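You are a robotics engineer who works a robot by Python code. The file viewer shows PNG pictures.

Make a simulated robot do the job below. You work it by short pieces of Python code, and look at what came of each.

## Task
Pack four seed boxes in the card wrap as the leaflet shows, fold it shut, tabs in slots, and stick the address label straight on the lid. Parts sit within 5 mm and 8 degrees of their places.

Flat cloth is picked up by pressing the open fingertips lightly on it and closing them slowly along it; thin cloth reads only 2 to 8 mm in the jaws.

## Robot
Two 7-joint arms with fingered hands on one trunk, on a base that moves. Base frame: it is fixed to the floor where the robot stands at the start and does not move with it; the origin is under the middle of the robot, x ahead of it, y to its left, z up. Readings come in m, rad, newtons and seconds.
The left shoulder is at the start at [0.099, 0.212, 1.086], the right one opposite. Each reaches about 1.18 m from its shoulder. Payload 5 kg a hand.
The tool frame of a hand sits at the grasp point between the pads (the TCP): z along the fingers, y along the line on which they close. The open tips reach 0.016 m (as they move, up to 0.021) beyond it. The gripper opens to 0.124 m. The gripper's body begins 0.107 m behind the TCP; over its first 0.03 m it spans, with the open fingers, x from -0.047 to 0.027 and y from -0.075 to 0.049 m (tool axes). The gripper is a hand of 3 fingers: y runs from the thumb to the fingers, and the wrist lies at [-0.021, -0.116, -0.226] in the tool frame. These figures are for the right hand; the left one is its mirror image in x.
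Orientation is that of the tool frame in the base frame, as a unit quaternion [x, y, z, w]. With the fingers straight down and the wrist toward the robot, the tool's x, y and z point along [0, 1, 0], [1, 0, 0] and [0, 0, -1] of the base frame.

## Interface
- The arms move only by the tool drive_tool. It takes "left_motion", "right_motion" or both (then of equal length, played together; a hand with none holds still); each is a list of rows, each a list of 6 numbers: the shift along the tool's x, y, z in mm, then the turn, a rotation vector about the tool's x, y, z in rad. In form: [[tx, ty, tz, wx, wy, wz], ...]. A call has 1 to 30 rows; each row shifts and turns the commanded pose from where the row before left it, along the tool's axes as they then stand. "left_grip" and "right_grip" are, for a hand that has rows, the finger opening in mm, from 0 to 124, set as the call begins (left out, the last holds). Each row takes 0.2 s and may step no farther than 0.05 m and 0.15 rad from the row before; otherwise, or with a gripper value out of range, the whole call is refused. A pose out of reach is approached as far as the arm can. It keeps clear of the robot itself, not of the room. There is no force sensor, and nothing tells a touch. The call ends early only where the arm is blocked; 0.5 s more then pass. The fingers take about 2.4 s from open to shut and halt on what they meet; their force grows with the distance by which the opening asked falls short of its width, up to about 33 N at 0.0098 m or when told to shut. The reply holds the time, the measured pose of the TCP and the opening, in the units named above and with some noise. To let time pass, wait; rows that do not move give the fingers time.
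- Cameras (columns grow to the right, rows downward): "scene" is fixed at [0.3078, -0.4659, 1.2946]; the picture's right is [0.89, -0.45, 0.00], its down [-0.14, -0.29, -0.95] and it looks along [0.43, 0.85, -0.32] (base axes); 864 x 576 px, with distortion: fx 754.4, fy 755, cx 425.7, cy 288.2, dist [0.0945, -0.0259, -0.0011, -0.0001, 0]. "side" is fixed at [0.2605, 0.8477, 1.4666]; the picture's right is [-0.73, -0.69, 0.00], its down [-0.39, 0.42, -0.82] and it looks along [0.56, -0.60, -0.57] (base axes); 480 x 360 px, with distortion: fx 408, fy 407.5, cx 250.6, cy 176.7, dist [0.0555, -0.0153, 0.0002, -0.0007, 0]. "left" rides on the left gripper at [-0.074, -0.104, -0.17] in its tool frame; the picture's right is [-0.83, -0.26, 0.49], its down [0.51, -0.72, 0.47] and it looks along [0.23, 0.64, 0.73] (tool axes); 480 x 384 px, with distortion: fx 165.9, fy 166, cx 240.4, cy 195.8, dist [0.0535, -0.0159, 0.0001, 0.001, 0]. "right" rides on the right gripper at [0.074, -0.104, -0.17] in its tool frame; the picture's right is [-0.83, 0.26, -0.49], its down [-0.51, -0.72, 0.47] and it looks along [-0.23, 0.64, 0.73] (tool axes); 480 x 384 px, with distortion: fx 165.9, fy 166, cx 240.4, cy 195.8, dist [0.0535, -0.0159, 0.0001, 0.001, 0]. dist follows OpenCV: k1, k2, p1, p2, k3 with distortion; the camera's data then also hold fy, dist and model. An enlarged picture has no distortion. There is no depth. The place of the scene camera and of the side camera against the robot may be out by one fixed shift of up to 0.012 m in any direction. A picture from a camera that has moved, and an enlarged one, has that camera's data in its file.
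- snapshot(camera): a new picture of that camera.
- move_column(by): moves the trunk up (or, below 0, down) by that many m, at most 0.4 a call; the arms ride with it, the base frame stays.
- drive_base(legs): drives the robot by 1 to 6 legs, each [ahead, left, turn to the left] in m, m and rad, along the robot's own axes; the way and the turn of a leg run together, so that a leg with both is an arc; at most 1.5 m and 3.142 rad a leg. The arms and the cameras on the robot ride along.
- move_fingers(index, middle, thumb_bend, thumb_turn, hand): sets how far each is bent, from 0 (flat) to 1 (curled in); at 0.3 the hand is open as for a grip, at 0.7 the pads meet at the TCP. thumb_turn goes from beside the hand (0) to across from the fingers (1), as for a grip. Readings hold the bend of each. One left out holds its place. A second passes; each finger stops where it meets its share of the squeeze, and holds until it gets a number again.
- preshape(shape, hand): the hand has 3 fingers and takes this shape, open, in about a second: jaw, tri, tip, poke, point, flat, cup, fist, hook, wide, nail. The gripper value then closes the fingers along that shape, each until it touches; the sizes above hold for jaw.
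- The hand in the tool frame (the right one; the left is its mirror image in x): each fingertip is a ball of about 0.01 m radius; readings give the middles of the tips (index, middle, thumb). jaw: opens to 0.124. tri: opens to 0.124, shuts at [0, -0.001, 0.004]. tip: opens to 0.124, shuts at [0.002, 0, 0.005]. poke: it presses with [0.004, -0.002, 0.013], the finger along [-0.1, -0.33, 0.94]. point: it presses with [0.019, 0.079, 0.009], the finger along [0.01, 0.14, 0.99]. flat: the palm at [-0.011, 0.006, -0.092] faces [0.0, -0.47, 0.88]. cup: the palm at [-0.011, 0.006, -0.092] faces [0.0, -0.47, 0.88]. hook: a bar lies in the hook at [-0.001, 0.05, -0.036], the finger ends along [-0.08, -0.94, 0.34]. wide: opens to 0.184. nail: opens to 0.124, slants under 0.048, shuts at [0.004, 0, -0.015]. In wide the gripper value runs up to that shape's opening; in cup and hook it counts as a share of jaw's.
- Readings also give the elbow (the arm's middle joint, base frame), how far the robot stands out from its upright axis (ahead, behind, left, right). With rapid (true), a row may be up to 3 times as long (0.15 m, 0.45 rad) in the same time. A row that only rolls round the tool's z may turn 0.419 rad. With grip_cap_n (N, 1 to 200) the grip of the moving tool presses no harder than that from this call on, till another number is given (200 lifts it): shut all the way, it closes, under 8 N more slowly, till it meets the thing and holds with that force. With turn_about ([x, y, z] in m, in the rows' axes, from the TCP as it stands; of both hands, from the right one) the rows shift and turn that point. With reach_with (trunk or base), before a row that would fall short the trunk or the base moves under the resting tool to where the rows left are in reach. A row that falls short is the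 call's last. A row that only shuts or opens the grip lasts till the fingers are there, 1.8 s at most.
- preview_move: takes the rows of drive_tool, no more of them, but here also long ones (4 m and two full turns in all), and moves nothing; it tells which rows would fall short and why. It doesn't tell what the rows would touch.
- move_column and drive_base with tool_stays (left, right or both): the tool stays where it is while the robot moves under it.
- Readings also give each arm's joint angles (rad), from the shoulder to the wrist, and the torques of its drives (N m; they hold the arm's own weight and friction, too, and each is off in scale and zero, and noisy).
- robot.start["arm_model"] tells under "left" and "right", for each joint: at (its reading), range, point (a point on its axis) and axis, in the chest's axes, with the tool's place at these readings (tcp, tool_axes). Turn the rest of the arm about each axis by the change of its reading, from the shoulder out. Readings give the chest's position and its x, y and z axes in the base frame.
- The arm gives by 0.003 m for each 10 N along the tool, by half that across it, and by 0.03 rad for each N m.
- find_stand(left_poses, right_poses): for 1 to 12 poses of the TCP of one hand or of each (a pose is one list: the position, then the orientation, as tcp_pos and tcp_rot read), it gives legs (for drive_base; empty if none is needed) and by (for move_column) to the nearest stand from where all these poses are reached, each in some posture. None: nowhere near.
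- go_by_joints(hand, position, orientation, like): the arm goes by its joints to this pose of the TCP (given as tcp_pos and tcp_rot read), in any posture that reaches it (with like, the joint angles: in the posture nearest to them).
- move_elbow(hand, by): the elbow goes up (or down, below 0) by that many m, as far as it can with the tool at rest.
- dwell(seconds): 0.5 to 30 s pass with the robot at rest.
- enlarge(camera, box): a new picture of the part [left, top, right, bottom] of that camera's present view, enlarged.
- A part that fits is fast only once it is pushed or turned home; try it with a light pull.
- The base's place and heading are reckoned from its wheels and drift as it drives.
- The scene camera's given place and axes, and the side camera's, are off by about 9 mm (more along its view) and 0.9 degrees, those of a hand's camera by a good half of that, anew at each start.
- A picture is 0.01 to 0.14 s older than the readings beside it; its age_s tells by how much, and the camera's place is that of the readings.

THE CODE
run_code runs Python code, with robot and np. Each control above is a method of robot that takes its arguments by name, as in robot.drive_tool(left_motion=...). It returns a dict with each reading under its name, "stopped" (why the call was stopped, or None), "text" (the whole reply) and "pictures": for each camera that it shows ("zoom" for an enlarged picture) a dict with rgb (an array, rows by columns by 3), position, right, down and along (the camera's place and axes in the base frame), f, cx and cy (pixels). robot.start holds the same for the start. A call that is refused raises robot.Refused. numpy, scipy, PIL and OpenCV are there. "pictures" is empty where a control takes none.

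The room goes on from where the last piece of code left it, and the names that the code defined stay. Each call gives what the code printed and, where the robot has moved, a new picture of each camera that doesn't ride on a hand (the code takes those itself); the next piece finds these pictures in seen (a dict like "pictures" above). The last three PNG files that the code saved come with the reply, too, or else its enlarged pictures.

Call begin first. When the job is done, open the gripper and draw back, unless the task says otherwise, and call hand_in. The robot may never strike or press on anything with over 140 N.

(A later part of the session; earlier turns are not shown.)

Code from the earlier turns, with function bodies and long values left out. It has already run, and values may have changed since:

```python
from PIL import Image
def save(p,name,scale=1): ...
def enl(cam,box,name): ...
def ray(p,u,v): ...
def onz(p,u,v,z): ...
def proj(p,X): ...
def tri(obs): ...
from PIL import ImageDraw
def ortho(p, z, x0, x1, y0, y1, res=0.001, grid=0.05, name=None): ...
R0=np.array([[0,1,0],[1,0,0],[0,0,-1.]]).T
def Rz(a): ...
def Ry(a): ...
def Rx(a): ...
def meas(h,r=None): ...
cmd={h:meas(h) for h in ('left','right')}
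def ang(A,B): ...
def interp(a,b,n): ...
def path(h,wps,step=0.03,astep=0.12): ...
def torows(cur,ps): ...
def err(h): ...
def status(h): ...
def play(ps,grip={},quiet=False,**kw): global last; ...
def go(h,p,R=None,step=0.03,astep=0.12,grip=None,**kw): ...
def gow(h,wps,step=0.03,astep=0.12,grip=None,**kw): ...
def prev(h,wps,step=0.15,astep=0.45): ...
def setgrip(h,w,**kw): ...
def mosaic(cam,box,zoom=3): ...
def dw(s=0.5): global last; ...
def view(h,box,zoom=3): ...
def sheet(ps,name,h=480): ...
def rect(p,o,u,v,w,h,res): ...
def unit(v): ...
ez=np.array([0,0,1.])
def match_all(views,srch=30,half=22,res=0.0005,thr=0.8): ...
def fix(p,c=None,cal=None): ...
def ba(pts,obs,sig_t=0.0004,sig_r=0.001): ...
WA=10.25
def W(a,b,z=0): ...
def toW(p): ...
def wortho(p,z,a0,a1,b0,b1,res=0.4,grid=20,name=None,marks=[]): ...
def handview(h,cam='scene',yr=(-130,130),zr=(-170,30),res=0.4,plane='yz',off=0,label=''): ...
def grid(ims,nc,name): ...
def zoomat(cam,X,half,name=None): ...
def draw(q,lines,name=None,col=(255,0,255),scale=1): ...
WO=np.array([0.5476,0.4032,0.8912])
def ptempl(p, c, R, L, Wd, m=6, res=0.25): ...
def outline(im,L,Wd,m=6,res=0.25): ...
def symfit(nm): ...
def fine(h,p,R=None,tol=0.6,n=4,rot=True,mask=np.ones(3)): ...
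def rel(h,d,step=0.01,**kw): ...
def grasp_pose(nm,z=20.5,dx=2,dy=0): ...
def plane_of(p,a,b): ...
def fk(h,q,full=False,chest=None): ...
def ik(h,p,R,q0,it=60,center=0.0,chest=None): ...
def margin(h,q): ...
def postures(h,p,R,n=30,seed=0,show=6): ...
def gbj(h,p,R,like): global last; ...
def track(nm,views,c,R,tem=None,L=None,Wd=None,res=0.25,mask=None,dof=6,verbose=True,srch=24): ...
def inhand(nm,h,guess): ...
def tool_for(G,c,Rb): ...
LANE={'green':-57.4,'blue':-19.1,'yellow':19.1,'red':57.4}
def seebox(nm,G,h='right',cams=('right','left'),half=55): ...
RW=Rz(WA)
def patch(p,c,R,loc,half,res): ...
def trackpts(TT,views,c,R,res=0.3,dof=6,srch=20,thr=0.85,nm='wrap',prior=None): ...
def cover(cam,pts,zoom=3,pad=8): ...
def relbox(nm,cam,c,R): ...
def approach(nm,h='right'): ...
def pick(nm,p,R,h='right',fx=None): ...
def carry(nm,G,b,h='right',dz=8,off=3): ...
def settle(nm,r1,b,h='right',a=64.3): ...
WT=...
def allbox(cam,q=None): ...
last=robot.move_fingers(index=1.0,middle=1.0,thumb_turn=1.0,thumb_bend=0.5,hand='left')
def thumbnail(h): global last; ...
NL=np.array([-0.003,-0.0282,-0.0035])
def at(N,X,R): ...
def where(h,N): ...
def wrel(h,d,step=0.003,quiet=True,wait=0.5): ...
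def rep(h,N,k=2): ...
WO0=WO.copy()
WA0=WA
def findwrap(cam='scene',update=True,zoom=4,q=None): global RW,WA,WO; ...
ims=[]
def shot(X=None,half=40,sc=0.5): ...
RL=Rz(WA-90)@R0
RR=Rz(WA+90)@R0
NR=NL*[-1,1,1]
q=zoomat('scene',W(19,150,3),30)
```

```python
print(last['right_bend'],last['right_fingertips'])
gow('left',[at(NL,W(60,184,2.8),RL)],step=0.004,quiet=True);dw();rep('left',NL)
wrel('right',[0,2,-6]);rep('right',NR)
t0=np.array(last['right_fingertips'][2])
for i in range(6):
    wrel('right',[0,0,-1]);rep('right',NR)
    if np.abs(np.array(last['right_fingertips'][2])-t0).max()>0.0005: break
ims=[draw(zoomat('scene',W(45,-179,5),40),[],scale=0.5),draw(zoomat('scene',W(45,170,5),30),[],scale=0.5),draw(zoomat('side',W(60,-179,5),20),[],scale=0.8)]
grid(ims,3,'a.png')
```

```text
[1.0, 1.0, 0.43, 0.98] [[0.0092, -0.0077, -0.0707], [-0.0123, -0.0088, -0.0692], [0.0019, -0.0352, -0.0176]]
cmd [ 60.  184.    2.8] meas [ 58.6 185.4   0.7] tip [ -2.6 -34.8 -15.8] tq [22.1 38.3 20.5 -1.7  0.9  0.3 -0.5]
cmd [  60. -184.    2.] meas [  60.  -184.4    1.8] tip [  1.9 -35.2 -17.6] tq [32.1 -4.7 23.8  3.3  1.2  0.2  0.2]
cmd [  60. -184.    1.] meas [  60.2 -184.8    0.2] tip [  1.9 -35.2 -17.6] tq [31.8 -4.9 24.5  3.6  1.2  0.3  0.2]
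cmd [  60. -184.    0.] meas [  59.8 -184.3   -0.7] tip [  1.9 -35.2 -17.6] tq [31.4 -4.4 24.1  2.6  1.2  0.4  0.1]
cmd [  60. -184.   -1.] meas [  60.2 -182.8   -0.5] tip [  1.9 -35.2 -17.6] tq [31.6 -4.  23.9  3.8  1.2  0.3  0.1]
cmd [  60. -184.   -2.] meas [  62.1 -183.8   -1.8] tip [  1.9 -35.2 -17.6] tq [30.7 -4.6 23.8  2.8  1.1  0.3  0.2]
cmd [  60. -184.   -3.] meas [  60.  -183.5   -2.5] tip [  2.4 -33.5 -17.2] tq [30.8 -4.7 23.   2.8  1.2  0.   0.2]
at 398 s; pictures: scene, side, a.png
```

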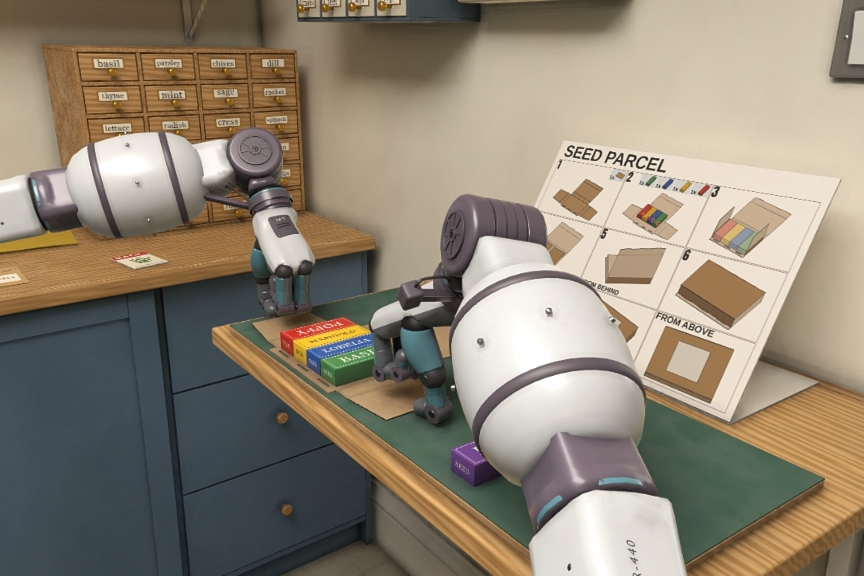

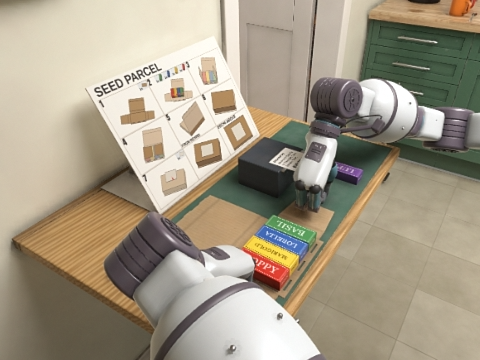

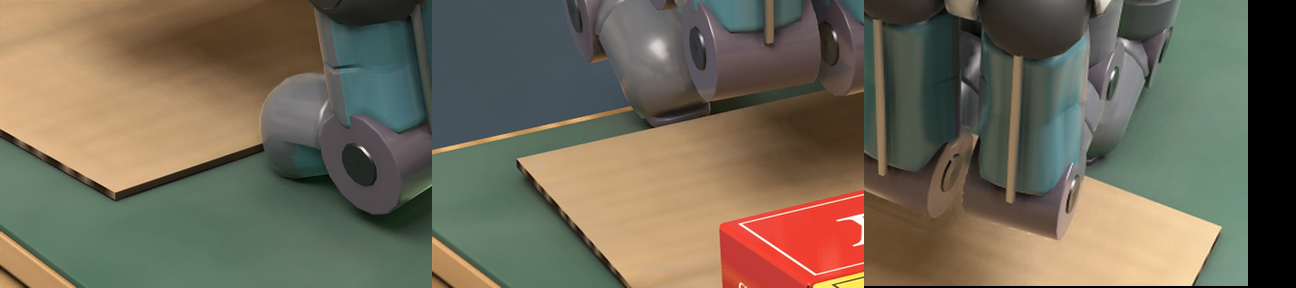

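```python
def both(dl,dr,step=0.002,wait=0.5):
    n=max(1,int(np.ceil(max(np.linalg.norm(dl),np.linalg.norm(dr))/1000/step)))
    play({h:interp(cmd[h],(cmd[h][0]+RW@np.array(d,float)/1000,cmd[h][1]),n) for h,d in(('left',dl),('right',dr))},quiet=True)
    if wait: dw(wait)
    rep('left',NL);rep('right',NR)
ims=[]
def shot2():
    ims.append(draw(zoomat('scene',W(45,170,8),30),[[W(19,179,2)]],scale=0.4));ims.append(draw(zoomat('scene',W(40,-170,8),44),[[W(19,-179,2)]],scale=0.4))
both([0,-5,0.8],[0,4,0.3]);shot2()
both([0,-2.5,0],[0,2.5,0]);shot2()
both([0,-1.5,0],[0,1.5,0]);shot2()
both([0,-0.5,4],[0,0.5,4]);shot2()
grid(ims,4,'a.png')
```

```text
cmd [ 60.  179.    3.6] meas [ 59.6 178.8   3.9] tip [ -2.6 -34.8 -15.8] tq [21.4 37.9 20.6 -1.5  0.9  0.3 -0.5]
cmd [  60.  -180.    -2.7] meas [  60.2 -182.1   -2.3] tip [  1.9 -35.2 -17.2] tq [29.8 -5.5 22.2  3.4  1.1  0.3  0.2]
cmd [ 60.  176.5   3.6] meas [ 58.7 177.2   2.9] tip [ -2.6 -34.8 -15.8] tq [21.6 37.7 20.4 -2.2  0.9  0.3 -0.5]
cmd [  60.  -177.5   -2.7] meas [  58.6 -178.6   -2.6] tip [  2.2 -35.9 -16.8] tq [30.2 -5.3 21.7  3.4  1.2  0.4  0.2]
cmd [ 60.  175.    3.6] meas [ 57.7 174.6   3.4] tip [ -2.6 -34.8 -15.8] tq [21.8 37.5 20.6 -1.7  0.8  0.3 -0.6]
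cmd [  60.  -176.    -2.7] meas [  59.6 -176.5   -2.5] tip [  2.3 -35.2 -17.2] tq [30.8 -5.4 22.5  2.6  1.3  0.2  0.2]
cmd [ 60.  174.5   7.6] meas [ 60.3 175.    7. ] tip [ -2.6 -34.8 -15.8] tq [21.8 37.7 20.2 -1.8  0.8  0.4 -0.5]
cmd [  60.  -175.5    1.3] meas [  59.8 -174.7    0.5] tip [  2.3 -35.2 -17.2] tq [31.  -4.5 24.6  3.4  1.2  0.5  0.2]
at 403 s; pictures: scene, side, a.png
```

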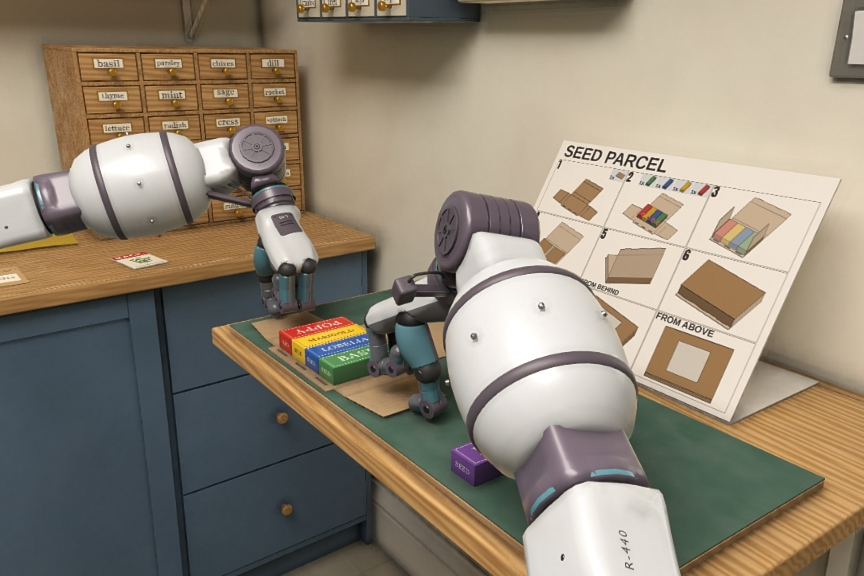

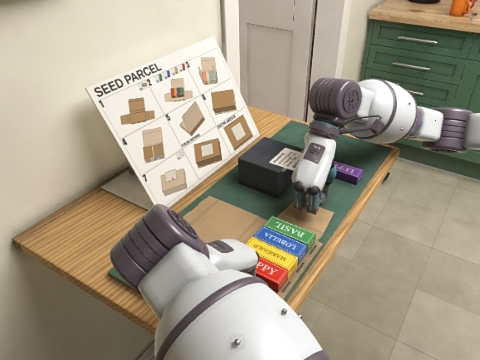

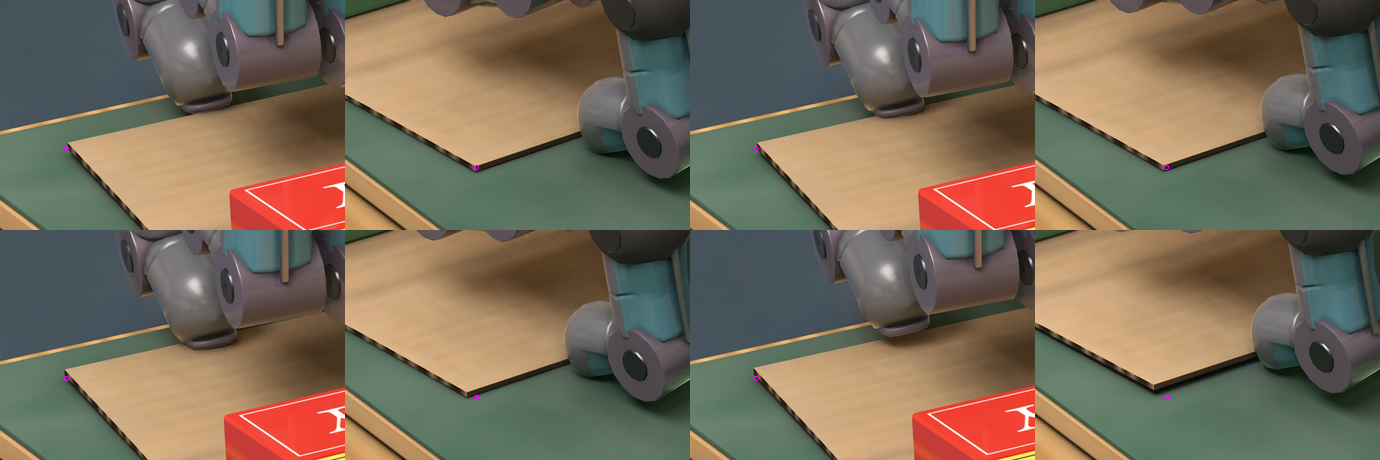

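```python
wrel('left',[0,13,0],step=0.004,wait=0);wrel('left',[0,0,-6]);rep('left',NL)
z=where('left',NL)[2];wrel('left',[0,-3,0.8-z]);rep('left',NL)
ims=[];shot2()
both([0,-3,0],[0,0.5,0]);shot2()
both([0,-2.5,0],[0,1,0]);shot2()
both([0,-1,4],[0,1,4]);shot2()
grid(ims,4,'a.png')
```

```text
cmd [ 60.  187.5   1.6] meas [ 60.3 187.5   0.9] tip [ -2.6 -34.8 -15.8] tq [21.8 38.3 20.4 -1.9  0.8  0.2 -0.5]
cmd [ 60.  184.5   1.5] meas [ 58.5 185.8   0.5] tip [ -2.6 -34.8 -15.8] tq [21.2 38.3 20.4 -1.8  0.9  0.2 -0.5]
cmd [ 60.  181.5   1.5] meas [ 59.4 180.8   1.2] tip [ -2.6 -34.8 -15.8] tq [21.6 38.4 20.3 -2.   0.9  0.3 -0.5]
cmd [  60.  -175.     1.3] meas [  59.9 -174.7    0.5] tip [  2.3 -35.2 -17.2] tq [31.  -4.7 23.8  3.4  1.2  0.4  0.2]
cmd [ 60.  179.    1.5] meas [ 60.5 180.9   1.7] tip [ -2.6 -34.8 -15.8] tq [21.2 38.  19.9 -1.7  0.8  0.3 -0.5]
cmd [  60.  -174.     1.3] meas [  60.5 -174.2    1.5] tip [  2.3 -35.2 -17.2] tq [31.7 -5.1 24.6  3.8  1.3  0.4  0.2]
cmd [ 60.  178.    5.5] meas [ 59.8 178.1   4.8] tip [ -2.6 -34.8 -15.8] tq [22.1 38.  20.1 -2.   0.9  0.2 -0.5]
cmd [  60.  -173.     5.3] meas [  59.1 -172.7    4. ] tip [  2.3 -35.2 -17.2] tq [31.3 -4.2 24.2  3.4  1.2  0.3  0.1]
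at 410 s; pictures: scene, side, a.png
```

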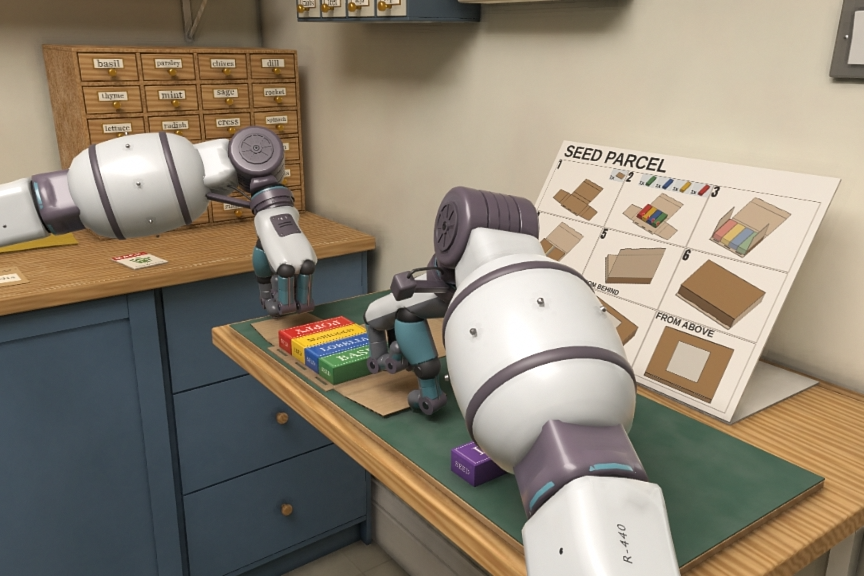

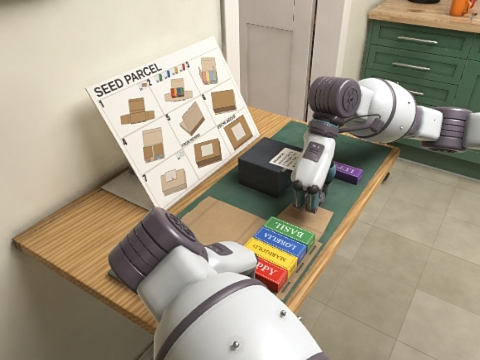

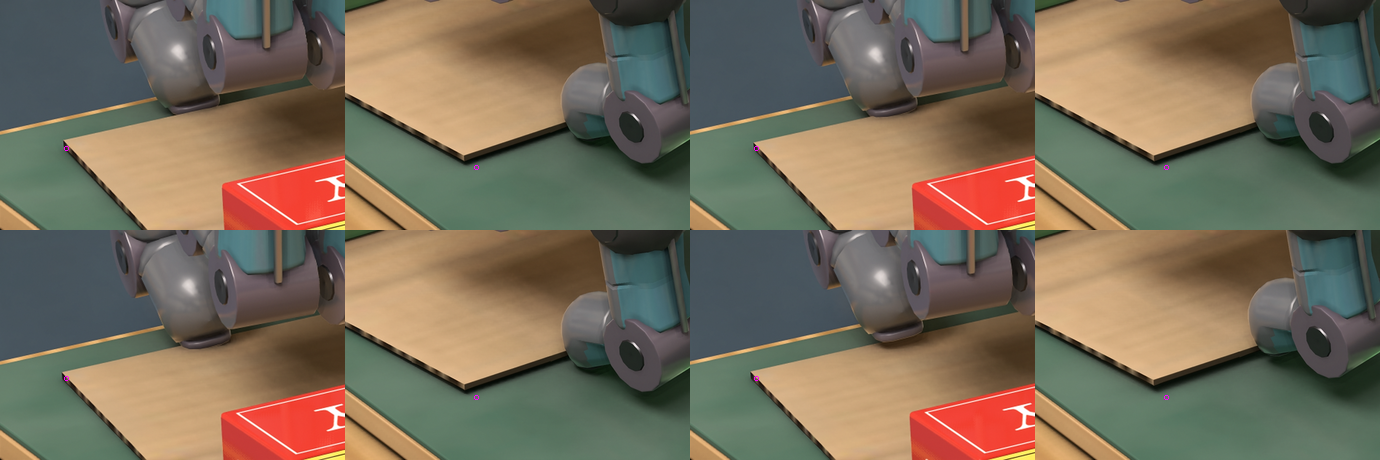

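```python
both([0,12,0],[0,-8,0],step=0.004)
q=findwrap()
def cornerz(q,uv,a,b):
    o,d=ray(q,*uv);X=W(a,b,0);t=((X-o)[:2]@d[:2])/(d[:2]@d[:2]);return toW(o+t*d).round(1)
def ruler(q,a,b,zs=range(0,30,2)): return [[W(a,b,z)] for z in zs]
ims=[draw(zoomat('scene',W(19,170,8),24),ruler(q,19,179,[0,2,4,6,8]),scale=0.5),draw(zoomat('scene',W(19,-170,8),30),ruler(q,19,-179,[0,2,4,6,8]),scale=0.5)]
play({'left':path('left',[at(NL,W(60,186,-1.5),RL)],0.002),'right':path('right',[at(NR,W(60,-186,-3),RR)],0.002)},quiet=True);dw();rep('left',NL);rep('right',NR)
ims+=[draw(zoomat('scene',W(45,170,8),24),[],scale=0.5),draw(zoomat('scene',W(45,-170,8),36),[],scale=0.5)]
grid(ims,2,'a.png')
```

```text
cmd [ 60.  190.    5.5] meas [ 58.5 189.3   4.7] tip [ -2.6 -34.8 -15.8] tq [21.7 37.7 20.7 -1.7  0.9  0.3 -0.5]
cmd [  60.  -181.     5.3] meas [  59.4 -182.4    5.3] tip [  2.3 -35.2 -17.2] tq [31.2 -5.1 24.4  3.2  1.2  0.3  0.1]
wrap W [0.2 5.9 2.1] ypr [-0.1  0.   0. ] n 10 med 0.10
wrap now [ 0.4 -8.3  0. ] -0.21
cmd [ 60.  186.   -1.5] meas [ 58.9 185.9  -2.5] tip [ -3.  -34.9 -17.4] tq [20.5 36.8 19.  -1.4  0.8 -0.1 -0.4]
cmd [  60. -186.   -3.] meas [  60.9 -187.1   -2.3] tip [  1.3 -35.2 -16.8] tq [30.5 -5.3 21.6  2.7  1.2  0.2  0.1]
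at 414 s; pictures: scene, side, a.png
```

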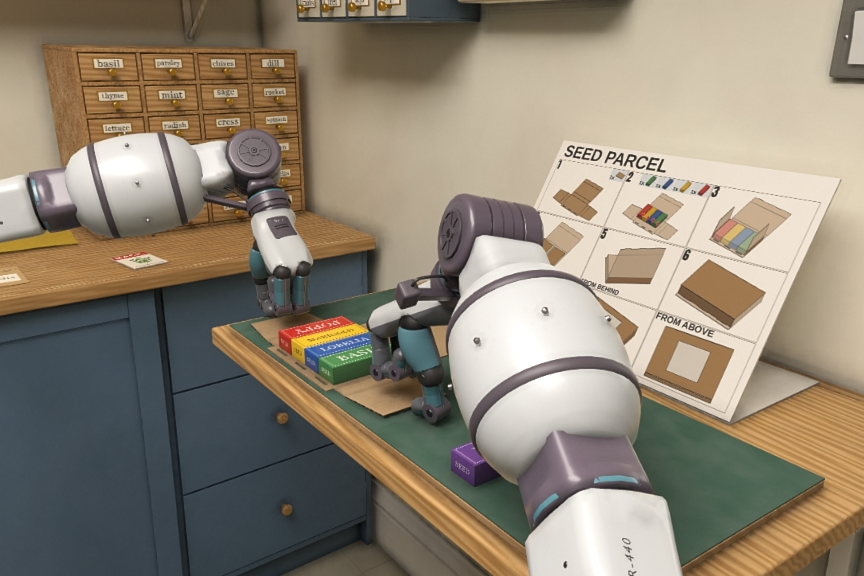

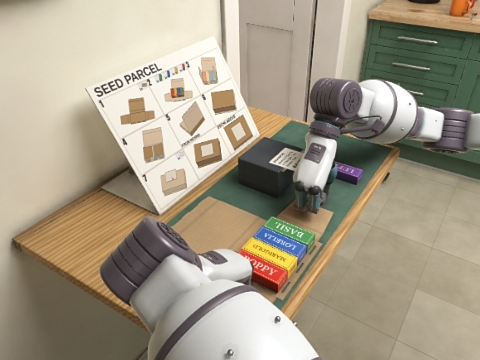

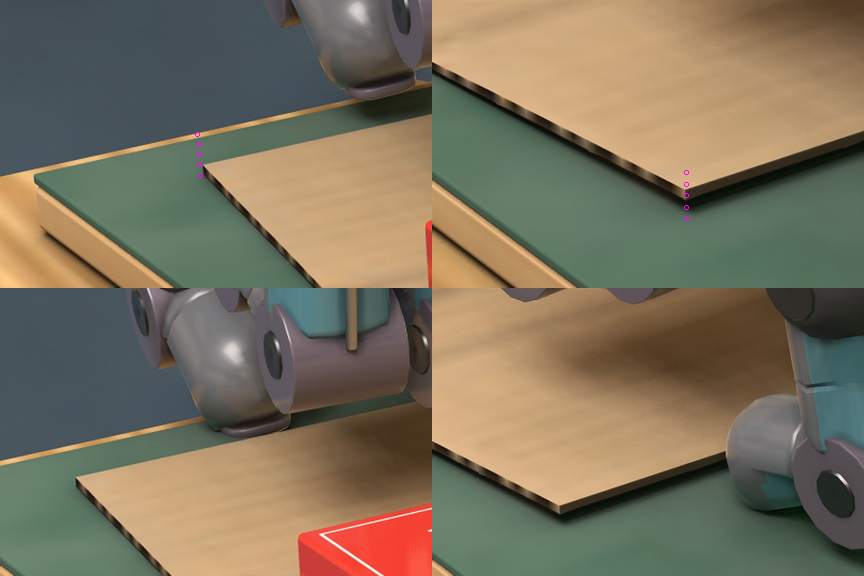

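```python
ims=[]
both([0,-7,0.5],[0,7,0.5]);shot2()
both([0,-3,0],[0,3,0]);shot2()
both([0,-0.7,4],[0,0.7,4]);shot2()
both([0,-0.7,4],[0,0.7,4]);shot2()
grid(ims,4,'a.png')
```

```text
cmd [ 60. 179.  -1.] meas [ 58.7 180.4   0.3] tip [ -2.9 -36.3 -15.9] tq [21.9 38.3 20.3 -1.7  0.8  0.3 -0.5]
cmd [  60.  -179.    -2.5] meas [  59.4 -180.7   -1.4] tip [  1.3 -35.2 -16.8] tq [29.9 -5.7 21.2  3.8  1.   0.3  0.2]
cmd [ 60. 176.  -1.] meas [ 58.4 177.7   0.4] tip [ -3.2 -37.3 -15.7] tq [21.  36.9 20.4 -0.4  1.8  0.7 -0.4]
cmd [  60.  -176.    -2.5] meas [  58.6 -179.6   -1. ] tip [  2.2 -37.1 -17. ] tq [29.  -7.4 20.5  3.6  1.5  0.6  0.2]
cmd [ 60.  175.3   3. ] meas [ 59.3 177.6   2.8] tip [ -3.2 -37.3 -15.7] tq [22.4 35.8 20.5 -0.8  1.6  0.6 -0.5]
cmd [  60.  -175.3    1.5] meas [  59.3 -177.     0.5] tip [  3.  -39.  -15.8] tq [31.1 -6.6 23.8  3.   1.5  0.8  0.1]
cmd [ 60.  174.6   7. ] meas [ 57.7 177.6   6. ] tip [ -3.2 -37.3 -15.7] tq [22.2 36.4 20.  -0.7  1.6  0.6 -0.5]
cmd [  60.  -174.6    5.5] meas [  59.4 -175.3    4.4] tip [  2.4 -39.  -14.6] tq [30.8 -6.6 24.2  3.6  1.5  0.9  0.3]
at 420 s; pictures: scene, side, a.png
```

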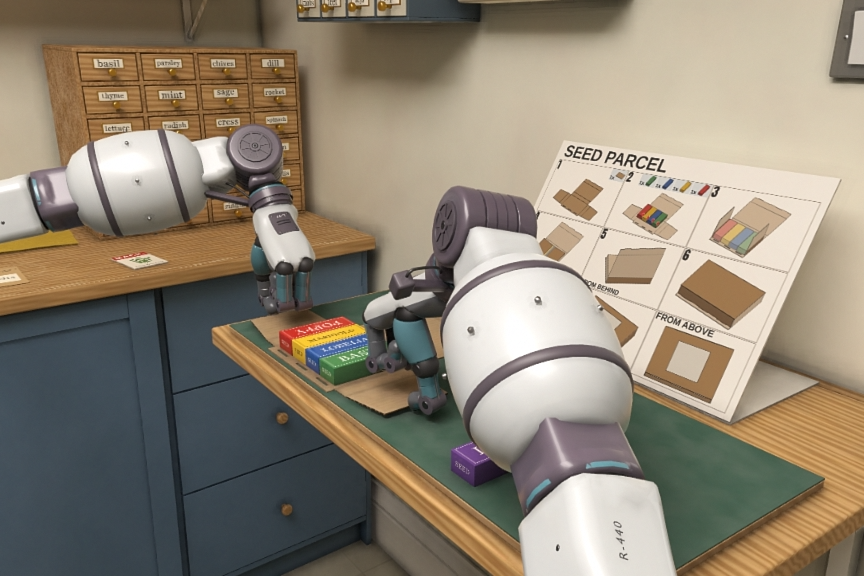

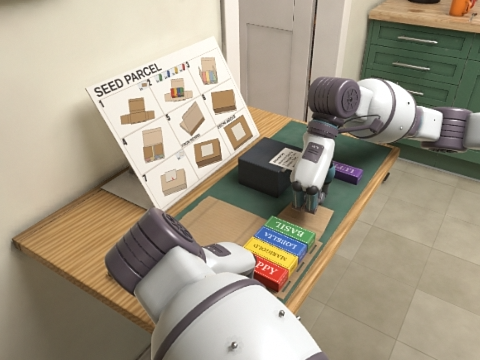

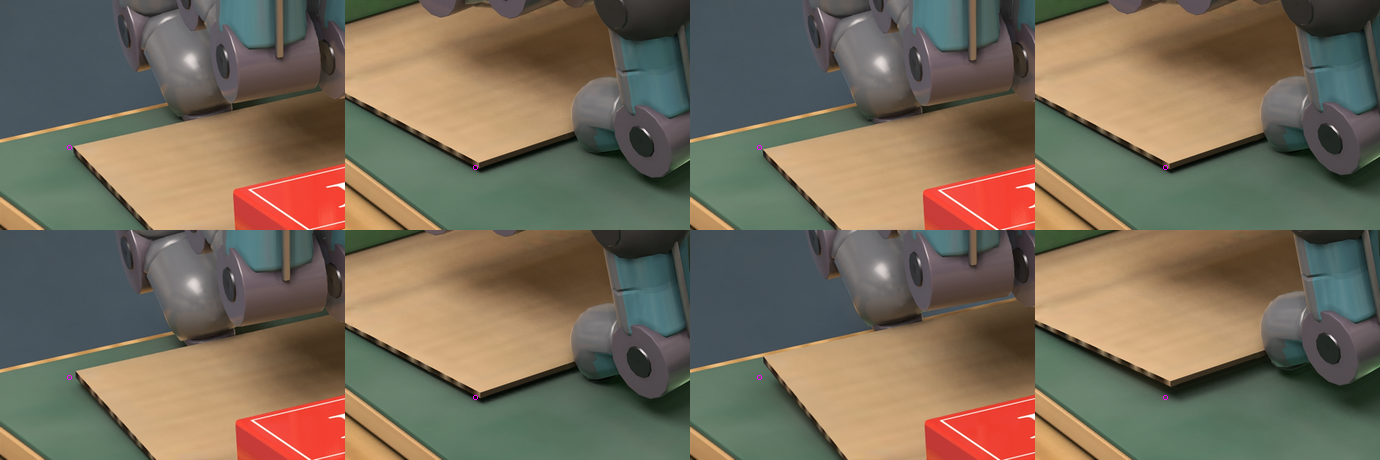

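```python
ims=[]
def shot3(z=15):
    ims.append(draw(zoomat('scene',W(40,150,z),40),[[W(19,179,2)]],scale=0.4));ims.append(draw(zoomat('scene',W(40,-150,z),55),[[W(19,-179,2)]],scale=0.4))
both([0,-1.0,8],[0,1.0,8]);shot3()
both([0,-2,8],[0,2,8]);shot3()
both([0,-3,8],[0,3,8]);shot3()
grid(ims,2,'a.png')
```

```text
cmd [ 60.  173.6  15. ] meas [ 59.2 175.6  13.9] tip [ -3.2 -36.7 -15. ] tq [22.5 35.2 19.7 -0.2  1.6  0.6 -0.4]
cmd [  60.  -173.6   13.5] meas [  61.2 -175.4   11.6] tip [  3.4 -40.8 -14.9] tq [31.2 -7.1 23.8  3.4  1.5  0.8  0.2]
cmd [ 60.  171.6  23. ] meas [ 60.2 172.9  22.6] tip [ -3.  -35.4 -16.1] tq [22.4 35.1 20.2 -0.7  1.2  0.5 -0.4]
cmd [  60.  -171.6   21.5] meas [  59.6 -170.9   20.7] tip [  6.  -41.6 -13.8] tq [31.3 -7.2 23.4  3.   1.5  0.7  0.2]
cmd [ 60.  168.6  31. ] meas [ 60.1 169.2  30.7] tip [ -2.5 -36.5 -15.3] tq [22.4 34.5 19.3 -0.8  1.5  0.6 -0.4]
cmd [  60.  -168.6   29.5] meas [  58.3 -168.1   29.6] tip [  6.2 -41.8 -14. ] tq [31.3 -6.2 23.5  3.5  1.3  0.7  0.3]
at 426 s; pictures: scene, side, a.png
```

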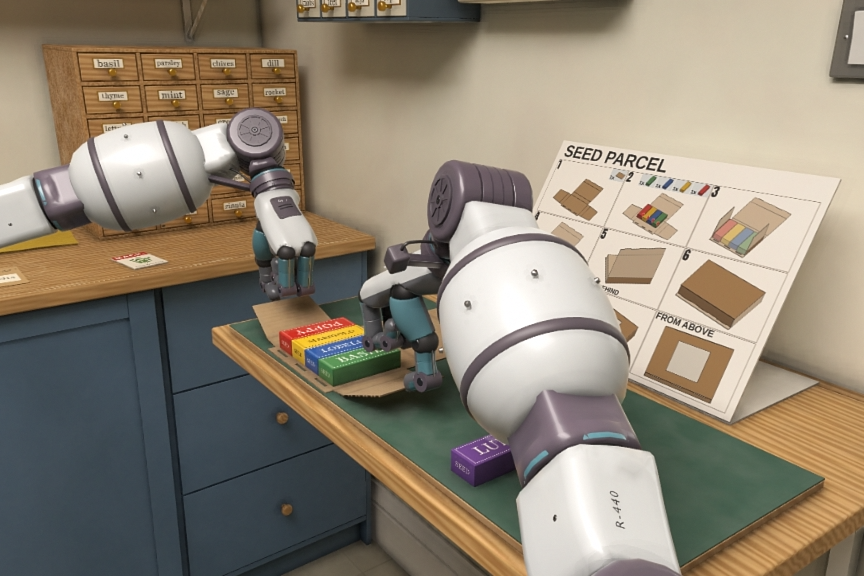

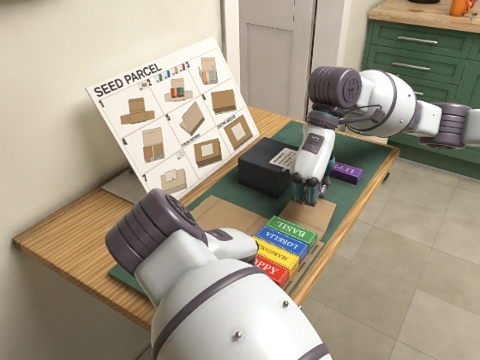

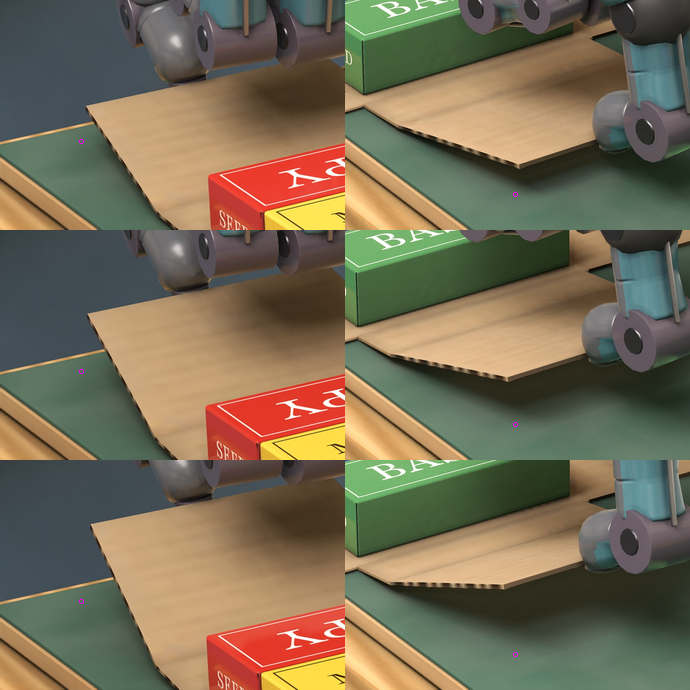

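```python
both([0,-3,6],[0,3,6])
both([0,18,6],[0,-20,6],step=0.003);dw(1)
q=findwrap()
def chain(sg,t1,t2,L1=27,L2=72,h0=80,z0=1.0):
    t1,t2=np.radians(t1),np.radians(t1+t2)
    p0=np.array([h0,z0]);p1=p0+L1*np.array([np.cos(t1),np.sin(t1)]);p2=p1+L2*np.array([np.cos(t2),np.sin(t2)])
    return p0,p1,p2
def flaplines(sg,t1,t2):
    p0,p1,p2=chain(sg,t1,t2)
    return [[W(11,sg*p0[0],p0[1]),W(11,sg*p1[0],p1[1]),W(19,sg*p2[0],p2[1]),W(109,sg*p2[0],p2[1]),W(117,sg*p1[0],p1[1]),W(117,sg*p0[0],p0[1])]]
def planeA(q,a,b0,b1,z0,z1,res=0.3,g=10,lines=[]):
    im=rect(q,W(a,b1,z1),-RW[:,1],-ez,(b1-b0)/1000,(z1-z0)/1000,res/1000);I=Image.fromarray(im);d=ImageDraw.Draw(I)
    for b in np.arange(np.ceil(b0/g)*g,b1,g):
        if b%(2*g)==0:d.text(((b1-b)/res-8,0),'%d'%b,fill=(255,255,0))
        for z in np.arange(np.ceil(z0/g)*g,z1,g):
            c,r=(b1-b)/res,(z1-z)/res;d.line([(c-1,r),(c+1,r)],fill=(0,255,255));d.line([(c,r-1),(c,r+1)],fill=(0,255,255))
    for z in np.arange(np.ceil(z0/g)*g,z1,g): d.text((0,(z1-z)/res-5),'%d'%z,fill=(255,255,0))
    return I
q=cover('scene',[W(0,190,0),W(0,-190,0),W(120,190,100),W(120,-190,100)],4)
planeA(q,19,-200,200,-10,70,res=0.33).save('a.png');save(q,'b.png',0.8)
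```

```text
cmd [ 60.  165.6  37. ] meas [ 59.  167.5  35.9] tip [ -2.5 -36.5 -15.3] tq [21.9 33.6 19.3 -0.1  1.5  0.8 -0.4]
cmd [  60.  -165.6   35.5] meas [  59.  -166.9   35.1] tip [  5.  -42.1 -13.1] tq [31.2 -6.7 23.1  3.3  1.3  0.6  0.2]
cmd [ 60.  183.6  43. ] meas [ 59.7 183.1  41.4] tip [ -3.5 -33.9 -15.7] tq [22.8 36.3 20.2 -1.2  0.8  0.4 -0.5]
cmd [  60.  -185.6   41.5] meas [  60.6 -186.3   40.8] tip [  5.4 -43.3 -13.1] tq [31.3 -4.6 23.5  3.2  1.1  0.4  0.2]
wrap W [-1.7 -4.1  2.1] ypr [-0.59  0.    0.  ] n 10 med 0.10
wrap now [ -1.3 -12.4   0. ] -0.8
at 431 s; pictures: scene, side, a.png, b.png
```

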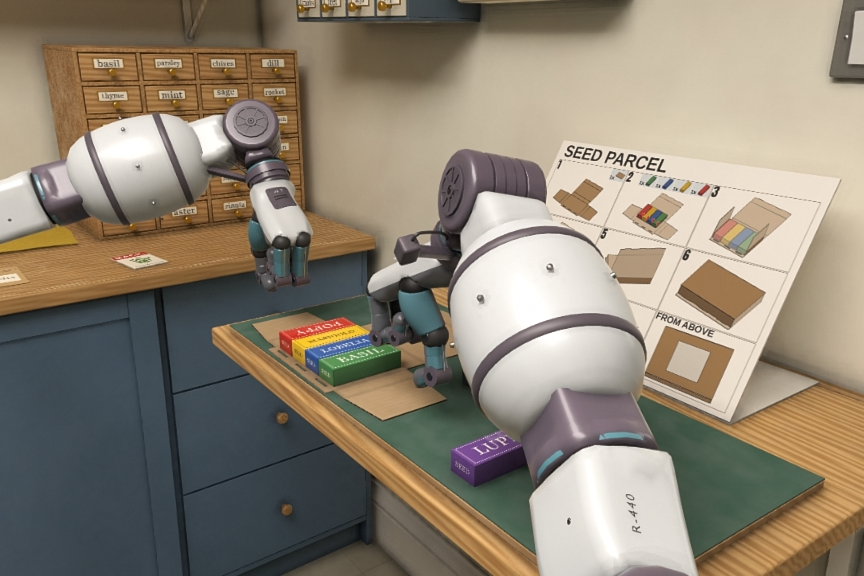

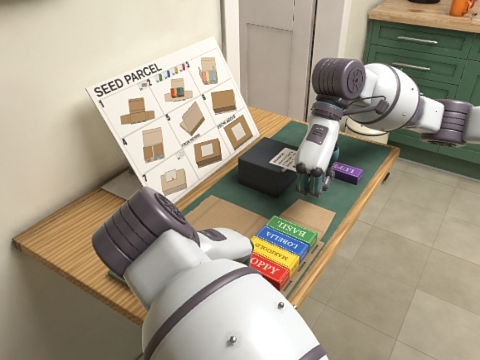

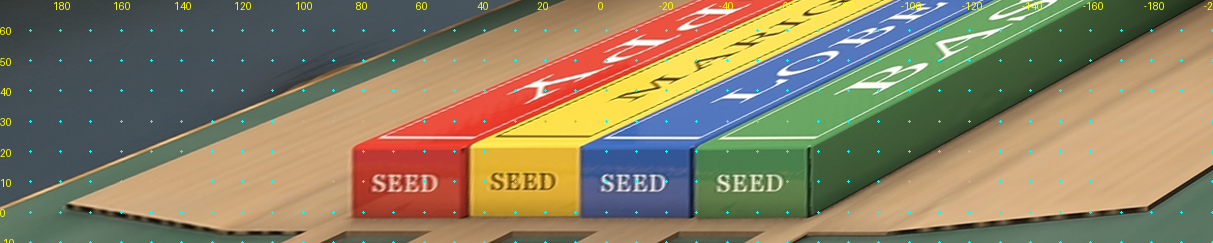

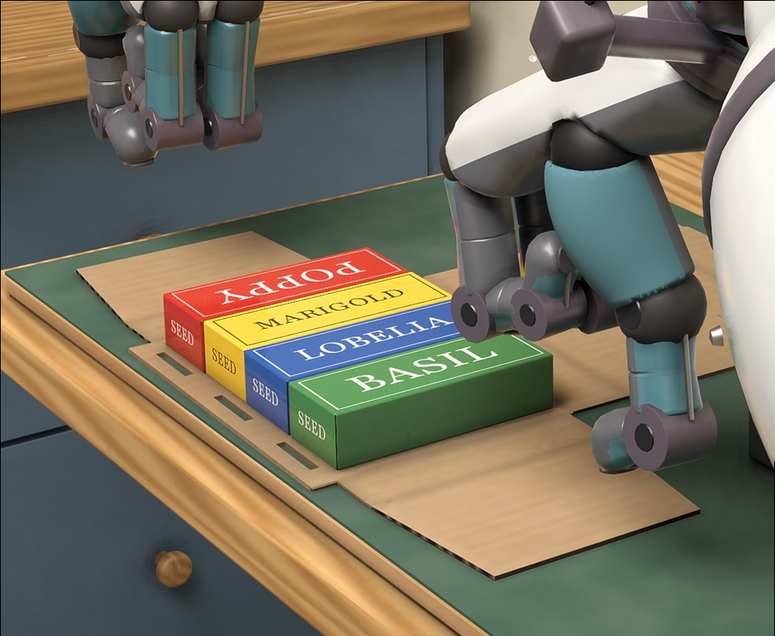

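```python
def thumbnail(h):
    global last
    last=robot.preshape(shape='nail',hand=h);dw(1.5)
    setgrip(h,48,quiet=True);dw(1)
    last=robot.move_fingers(index=1.0,middle=1.0,hand=h);dw(1.5)
    for i in range(4):
        if min(last[h+'_bend'][:2])>0.97: break
        dw(1)
    print(h,last[h+'_fingertips'],last[h+'_bend'])
both([0,5,25],[0,-5,25],step=0.01)
thumbnail('right');print(last['left_fingertips'])
RL=Rz(WA-90)@R0;RR=Rz(WA+90)@R0
def goboth(l,r,step=0.003,wait=0.5,RLx=None,RRx=None):
    a=[at(NL,W(*x),RL if RLx is None else RLx) for x in l];b=[at(NR,W(*x),RR if RRx is None else RRx) for x in r]
    pl,pr=[],[];cl,cr=cmd['left'],cmd['right']
    for x,y in zip(a,b):
        n=max(1,int(np.ceil(max(np.linalg.norm(x[0]-cl[0]),np.linalg.norm(y[0]-cr[0]))/step)),int(np.ceil(max(ang(cl[1],x[1]),ang(cr[1],y[1]))/0.1)))
        pl+=interp(cl,x,n);pr+=interp(cr,y,n);cl,cr=x,y
    play({'left':pl,'right':pr},quiet=True)
    if wait: dw(wait)
    rep('left',NL);rep('right',NR)
goboth([(62,186,8)],[(62,-186,8)],step=0.01)
goboth([(62,186,-1.5)],[(62,-186,-3)],step=0.002)
ims=[];shot2()
goboth([(62,176.5,-1)],[(62,-176.5,-2.5)],step=0.002);shot2()
goboth([(62,175.5,7)],[(62,-175.5,5.5)],step=0.002);shot2()
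grid(ims,2,'a.png')
```

```text
cmd [ 59.8 193.3  68. ] meas [ 57.3 196.   67.1] tip [ -3.5 -33.9 -15.7] tq [23.1 35.4 19.6 -1.6  0.7  0.4 -0.5]
cmd [  63.5 -185.9   66.5] meas [  62.9 -186.5   69. ] tip [  5.4 -43.3 -13.1] tq [32.3 -4.6 23.8  2.2  1.2  0.2  0.2]
right [[0.0059, -0.0102, -0.0572], [-0.0139, -0.0085, -0.0696], [0.0014, -0.0357, -0.0161]] [0.94, 1.0, 0.43, 1.0]
[[-0.0088, -0.0053, -0.0699], [0.0142, -0.0086, -0.0701], [-0.0035, -0.0339, -0.0157]]
cmd [ 62. 186.   8.] meas [ 62.2 186.8   6.2] tip [ -3.5 -33.9 -15.7] tq [22.  38.  20.2 -1.3  0.8  0.2 -0.5]
cmd [  62. -186.    8.] meas [  62.7 -186.3    6.9] tip [  1.4 -35.7 -16.1] tq [31.2 -4.8 24.4  3.   1.2  0.2  0.2]
cmd [ 62.  186.   -1.5] meas [ 59.5 186.   -1.4] tip [ -3.5 -33.9 -15.7] tq [21.6 36.6 19.5 -1.4  0.8  0.1 -0.5]
cmd [  62. -186.   -3.] meas [  60.7 -186.    -1.5] tip [  2.  -35.2 -17.5] tq [28.4 -5.  20.1  2.5  1.3  0.1  0.2]
cmd [ 62.  176.5  -1. ] meas [ 61.7 176.9  -0.5] tip [ -3.  -37.6 -16.2] tq [22.1 34.4 19.2  0.2  1.4  0.5 -0.4]
cmd [  62.  -176.5   -2.5] meas [  61.8 -179.9   -1.6] tip [  2.7 -37.3 -15.9] tq [28.6 -7.4 19.9  2.8  1.3  0.9  0.2]
cmd [ 62.  175.5   7. ] meas [ 60.1 176.3   5.4] tip [ -3.  -37.6 -16.2] tq [22.7 35.4 20.   0.   1.4  0.5 -0.4]
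cmd [  62.  -175.5    5.5] meas [  61.6 -177.9    4.3] tip [  3.9 -39.1 -14.3] tq [31.5 -6.4 23.1  3.4  1.5  0.7  0.2]
at 453 s; pictures: scene, side, a.png
```

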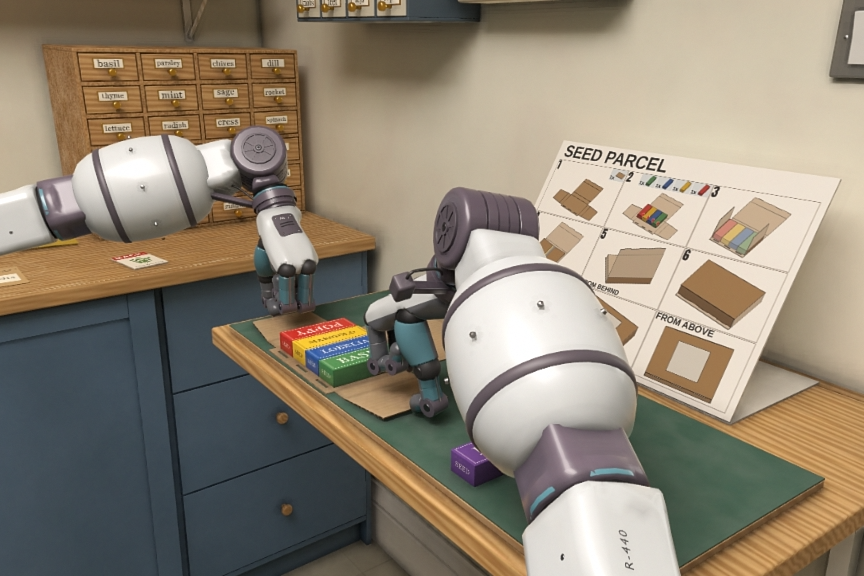

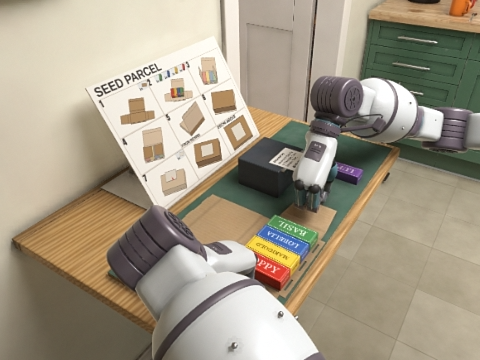

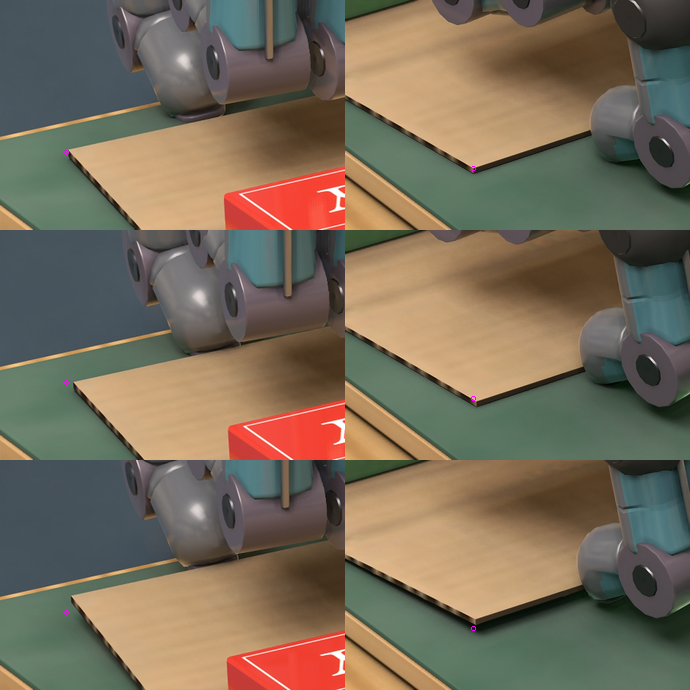

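```python
def arcpt(sg,th,r,hb,dz,a=62): return (a,sg*(hb+r*np.cos(np.radians(th))),dz+r*np.sin(np.radians(th)))
ims=[]
def shot4(z=45,half=95,sc=0.6): ims.append(draw(zoomat('scene',W(50,-10,z),half),[],scale=sc))
def swing(ths,rl,rr):
    goboth([arcpt(1,t,r,106,0) for t,r in zip(ths,rl)],[arcpt(-1,t,r,108,-1) for t,r in zip(ths,rr)],step=0.003)
swing([12,20,28,36],[69.5,69,69,68.5],[68,68,68,68]);shot4()
swing([44,52],[68,68],[67.5,67.5]);shot4()
swing([59,66],[67.5,67],[67,66.5]);shot4()
grid(ims,2,'a.png')
```

```text
cmd [ 62.  161.4  40.3] meas [ 61.8 162.3  39.6] tip [ -3.  -37.6 -16.2] tq [22.2 32.2 18.7  0.4  1.5  0.6 -0.4]
cmd [  62. -163.   39.] meas [  61.2 -164.3   37.3] tip [ 10.9 -44.5 -13.1] tq [31.1 -6.7 22.8  3.2  1.4  0.8  0.3]
cmd [ 62.  147.9  53.6] meas [ 61.5 148.2  55.4] tip [ -3.1 -35.3 -15.2] tq [21.7 30.2 17.3  0.5  1.2  0.7 -0.5]
cmd [  62.  -149.6   52.2] meas [  60.7 -152.9   53.3] tip [ 10.4 -46.  -11.6] tq [29.7 -7.1 21.1  2.6  1.6  0.9  0.1]
cmd [ 62.  133.3  61.2] meas [ 59.3 133.   62.9] tip [ -3.  -35.7 -17.5] tq [21.  28.4 16.3  0.3  0.9  0.7 -0.4]
cmd [  62.  -135.    59.8] meas [  60.3 -138.    62.7] tip [ 10.4 -46.7 -11.7] tq [28.3 -7.  19.   3.   1.3  1.   0.2]
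at 462 s; pictures: scene, side, a.png
```

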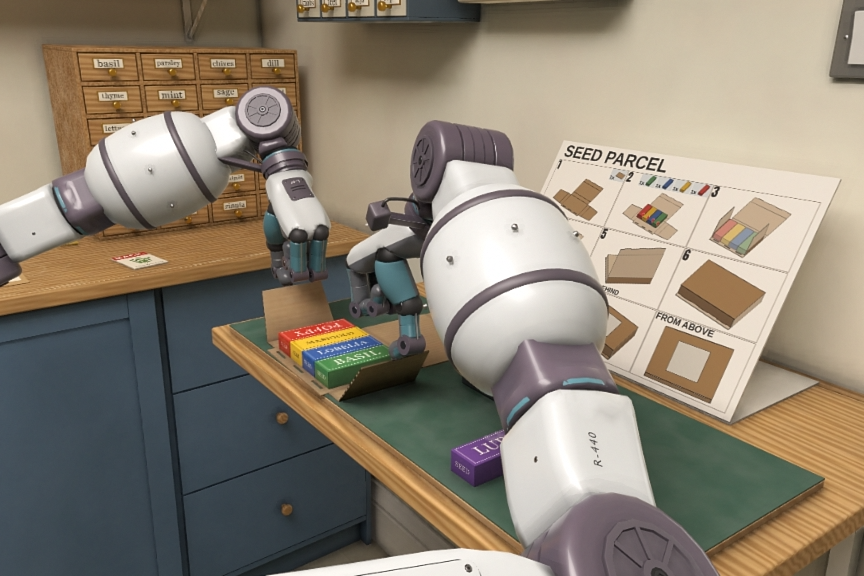

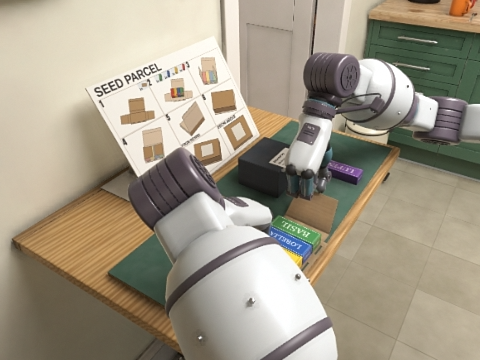

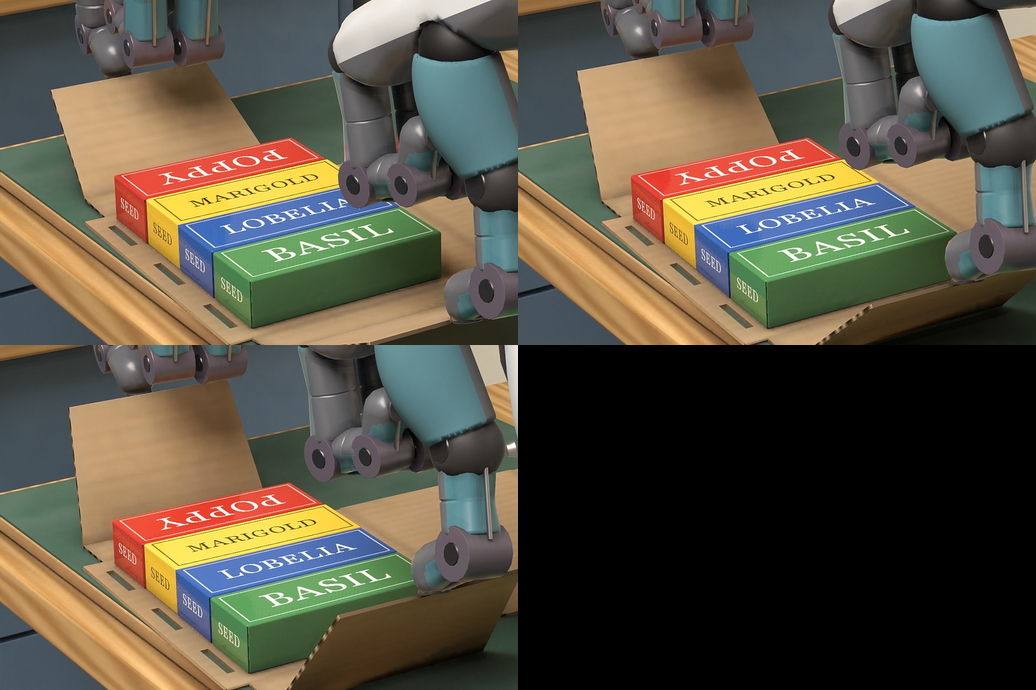

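```python
ims=[draw(zoomat('scene',W(50,130,55),40),[],scale=0.6),draw(zoomat('scene',W(50,-130,35),60),[],scale=0.6),draw(zoomat('left',W(60,130,60),60),[],scale=0.9),draw(zoomat('right',W(60,-135,60),60),[],scale=0.9)]
grid(ims,2,'a.png')
q=findwrap(update=False)
```

```text
wrap W [-5.  -1.8  2.1] ypr [-2.02  0.    0.  ] n 10 med 0.10
at 462 s; pictures: a.png
```

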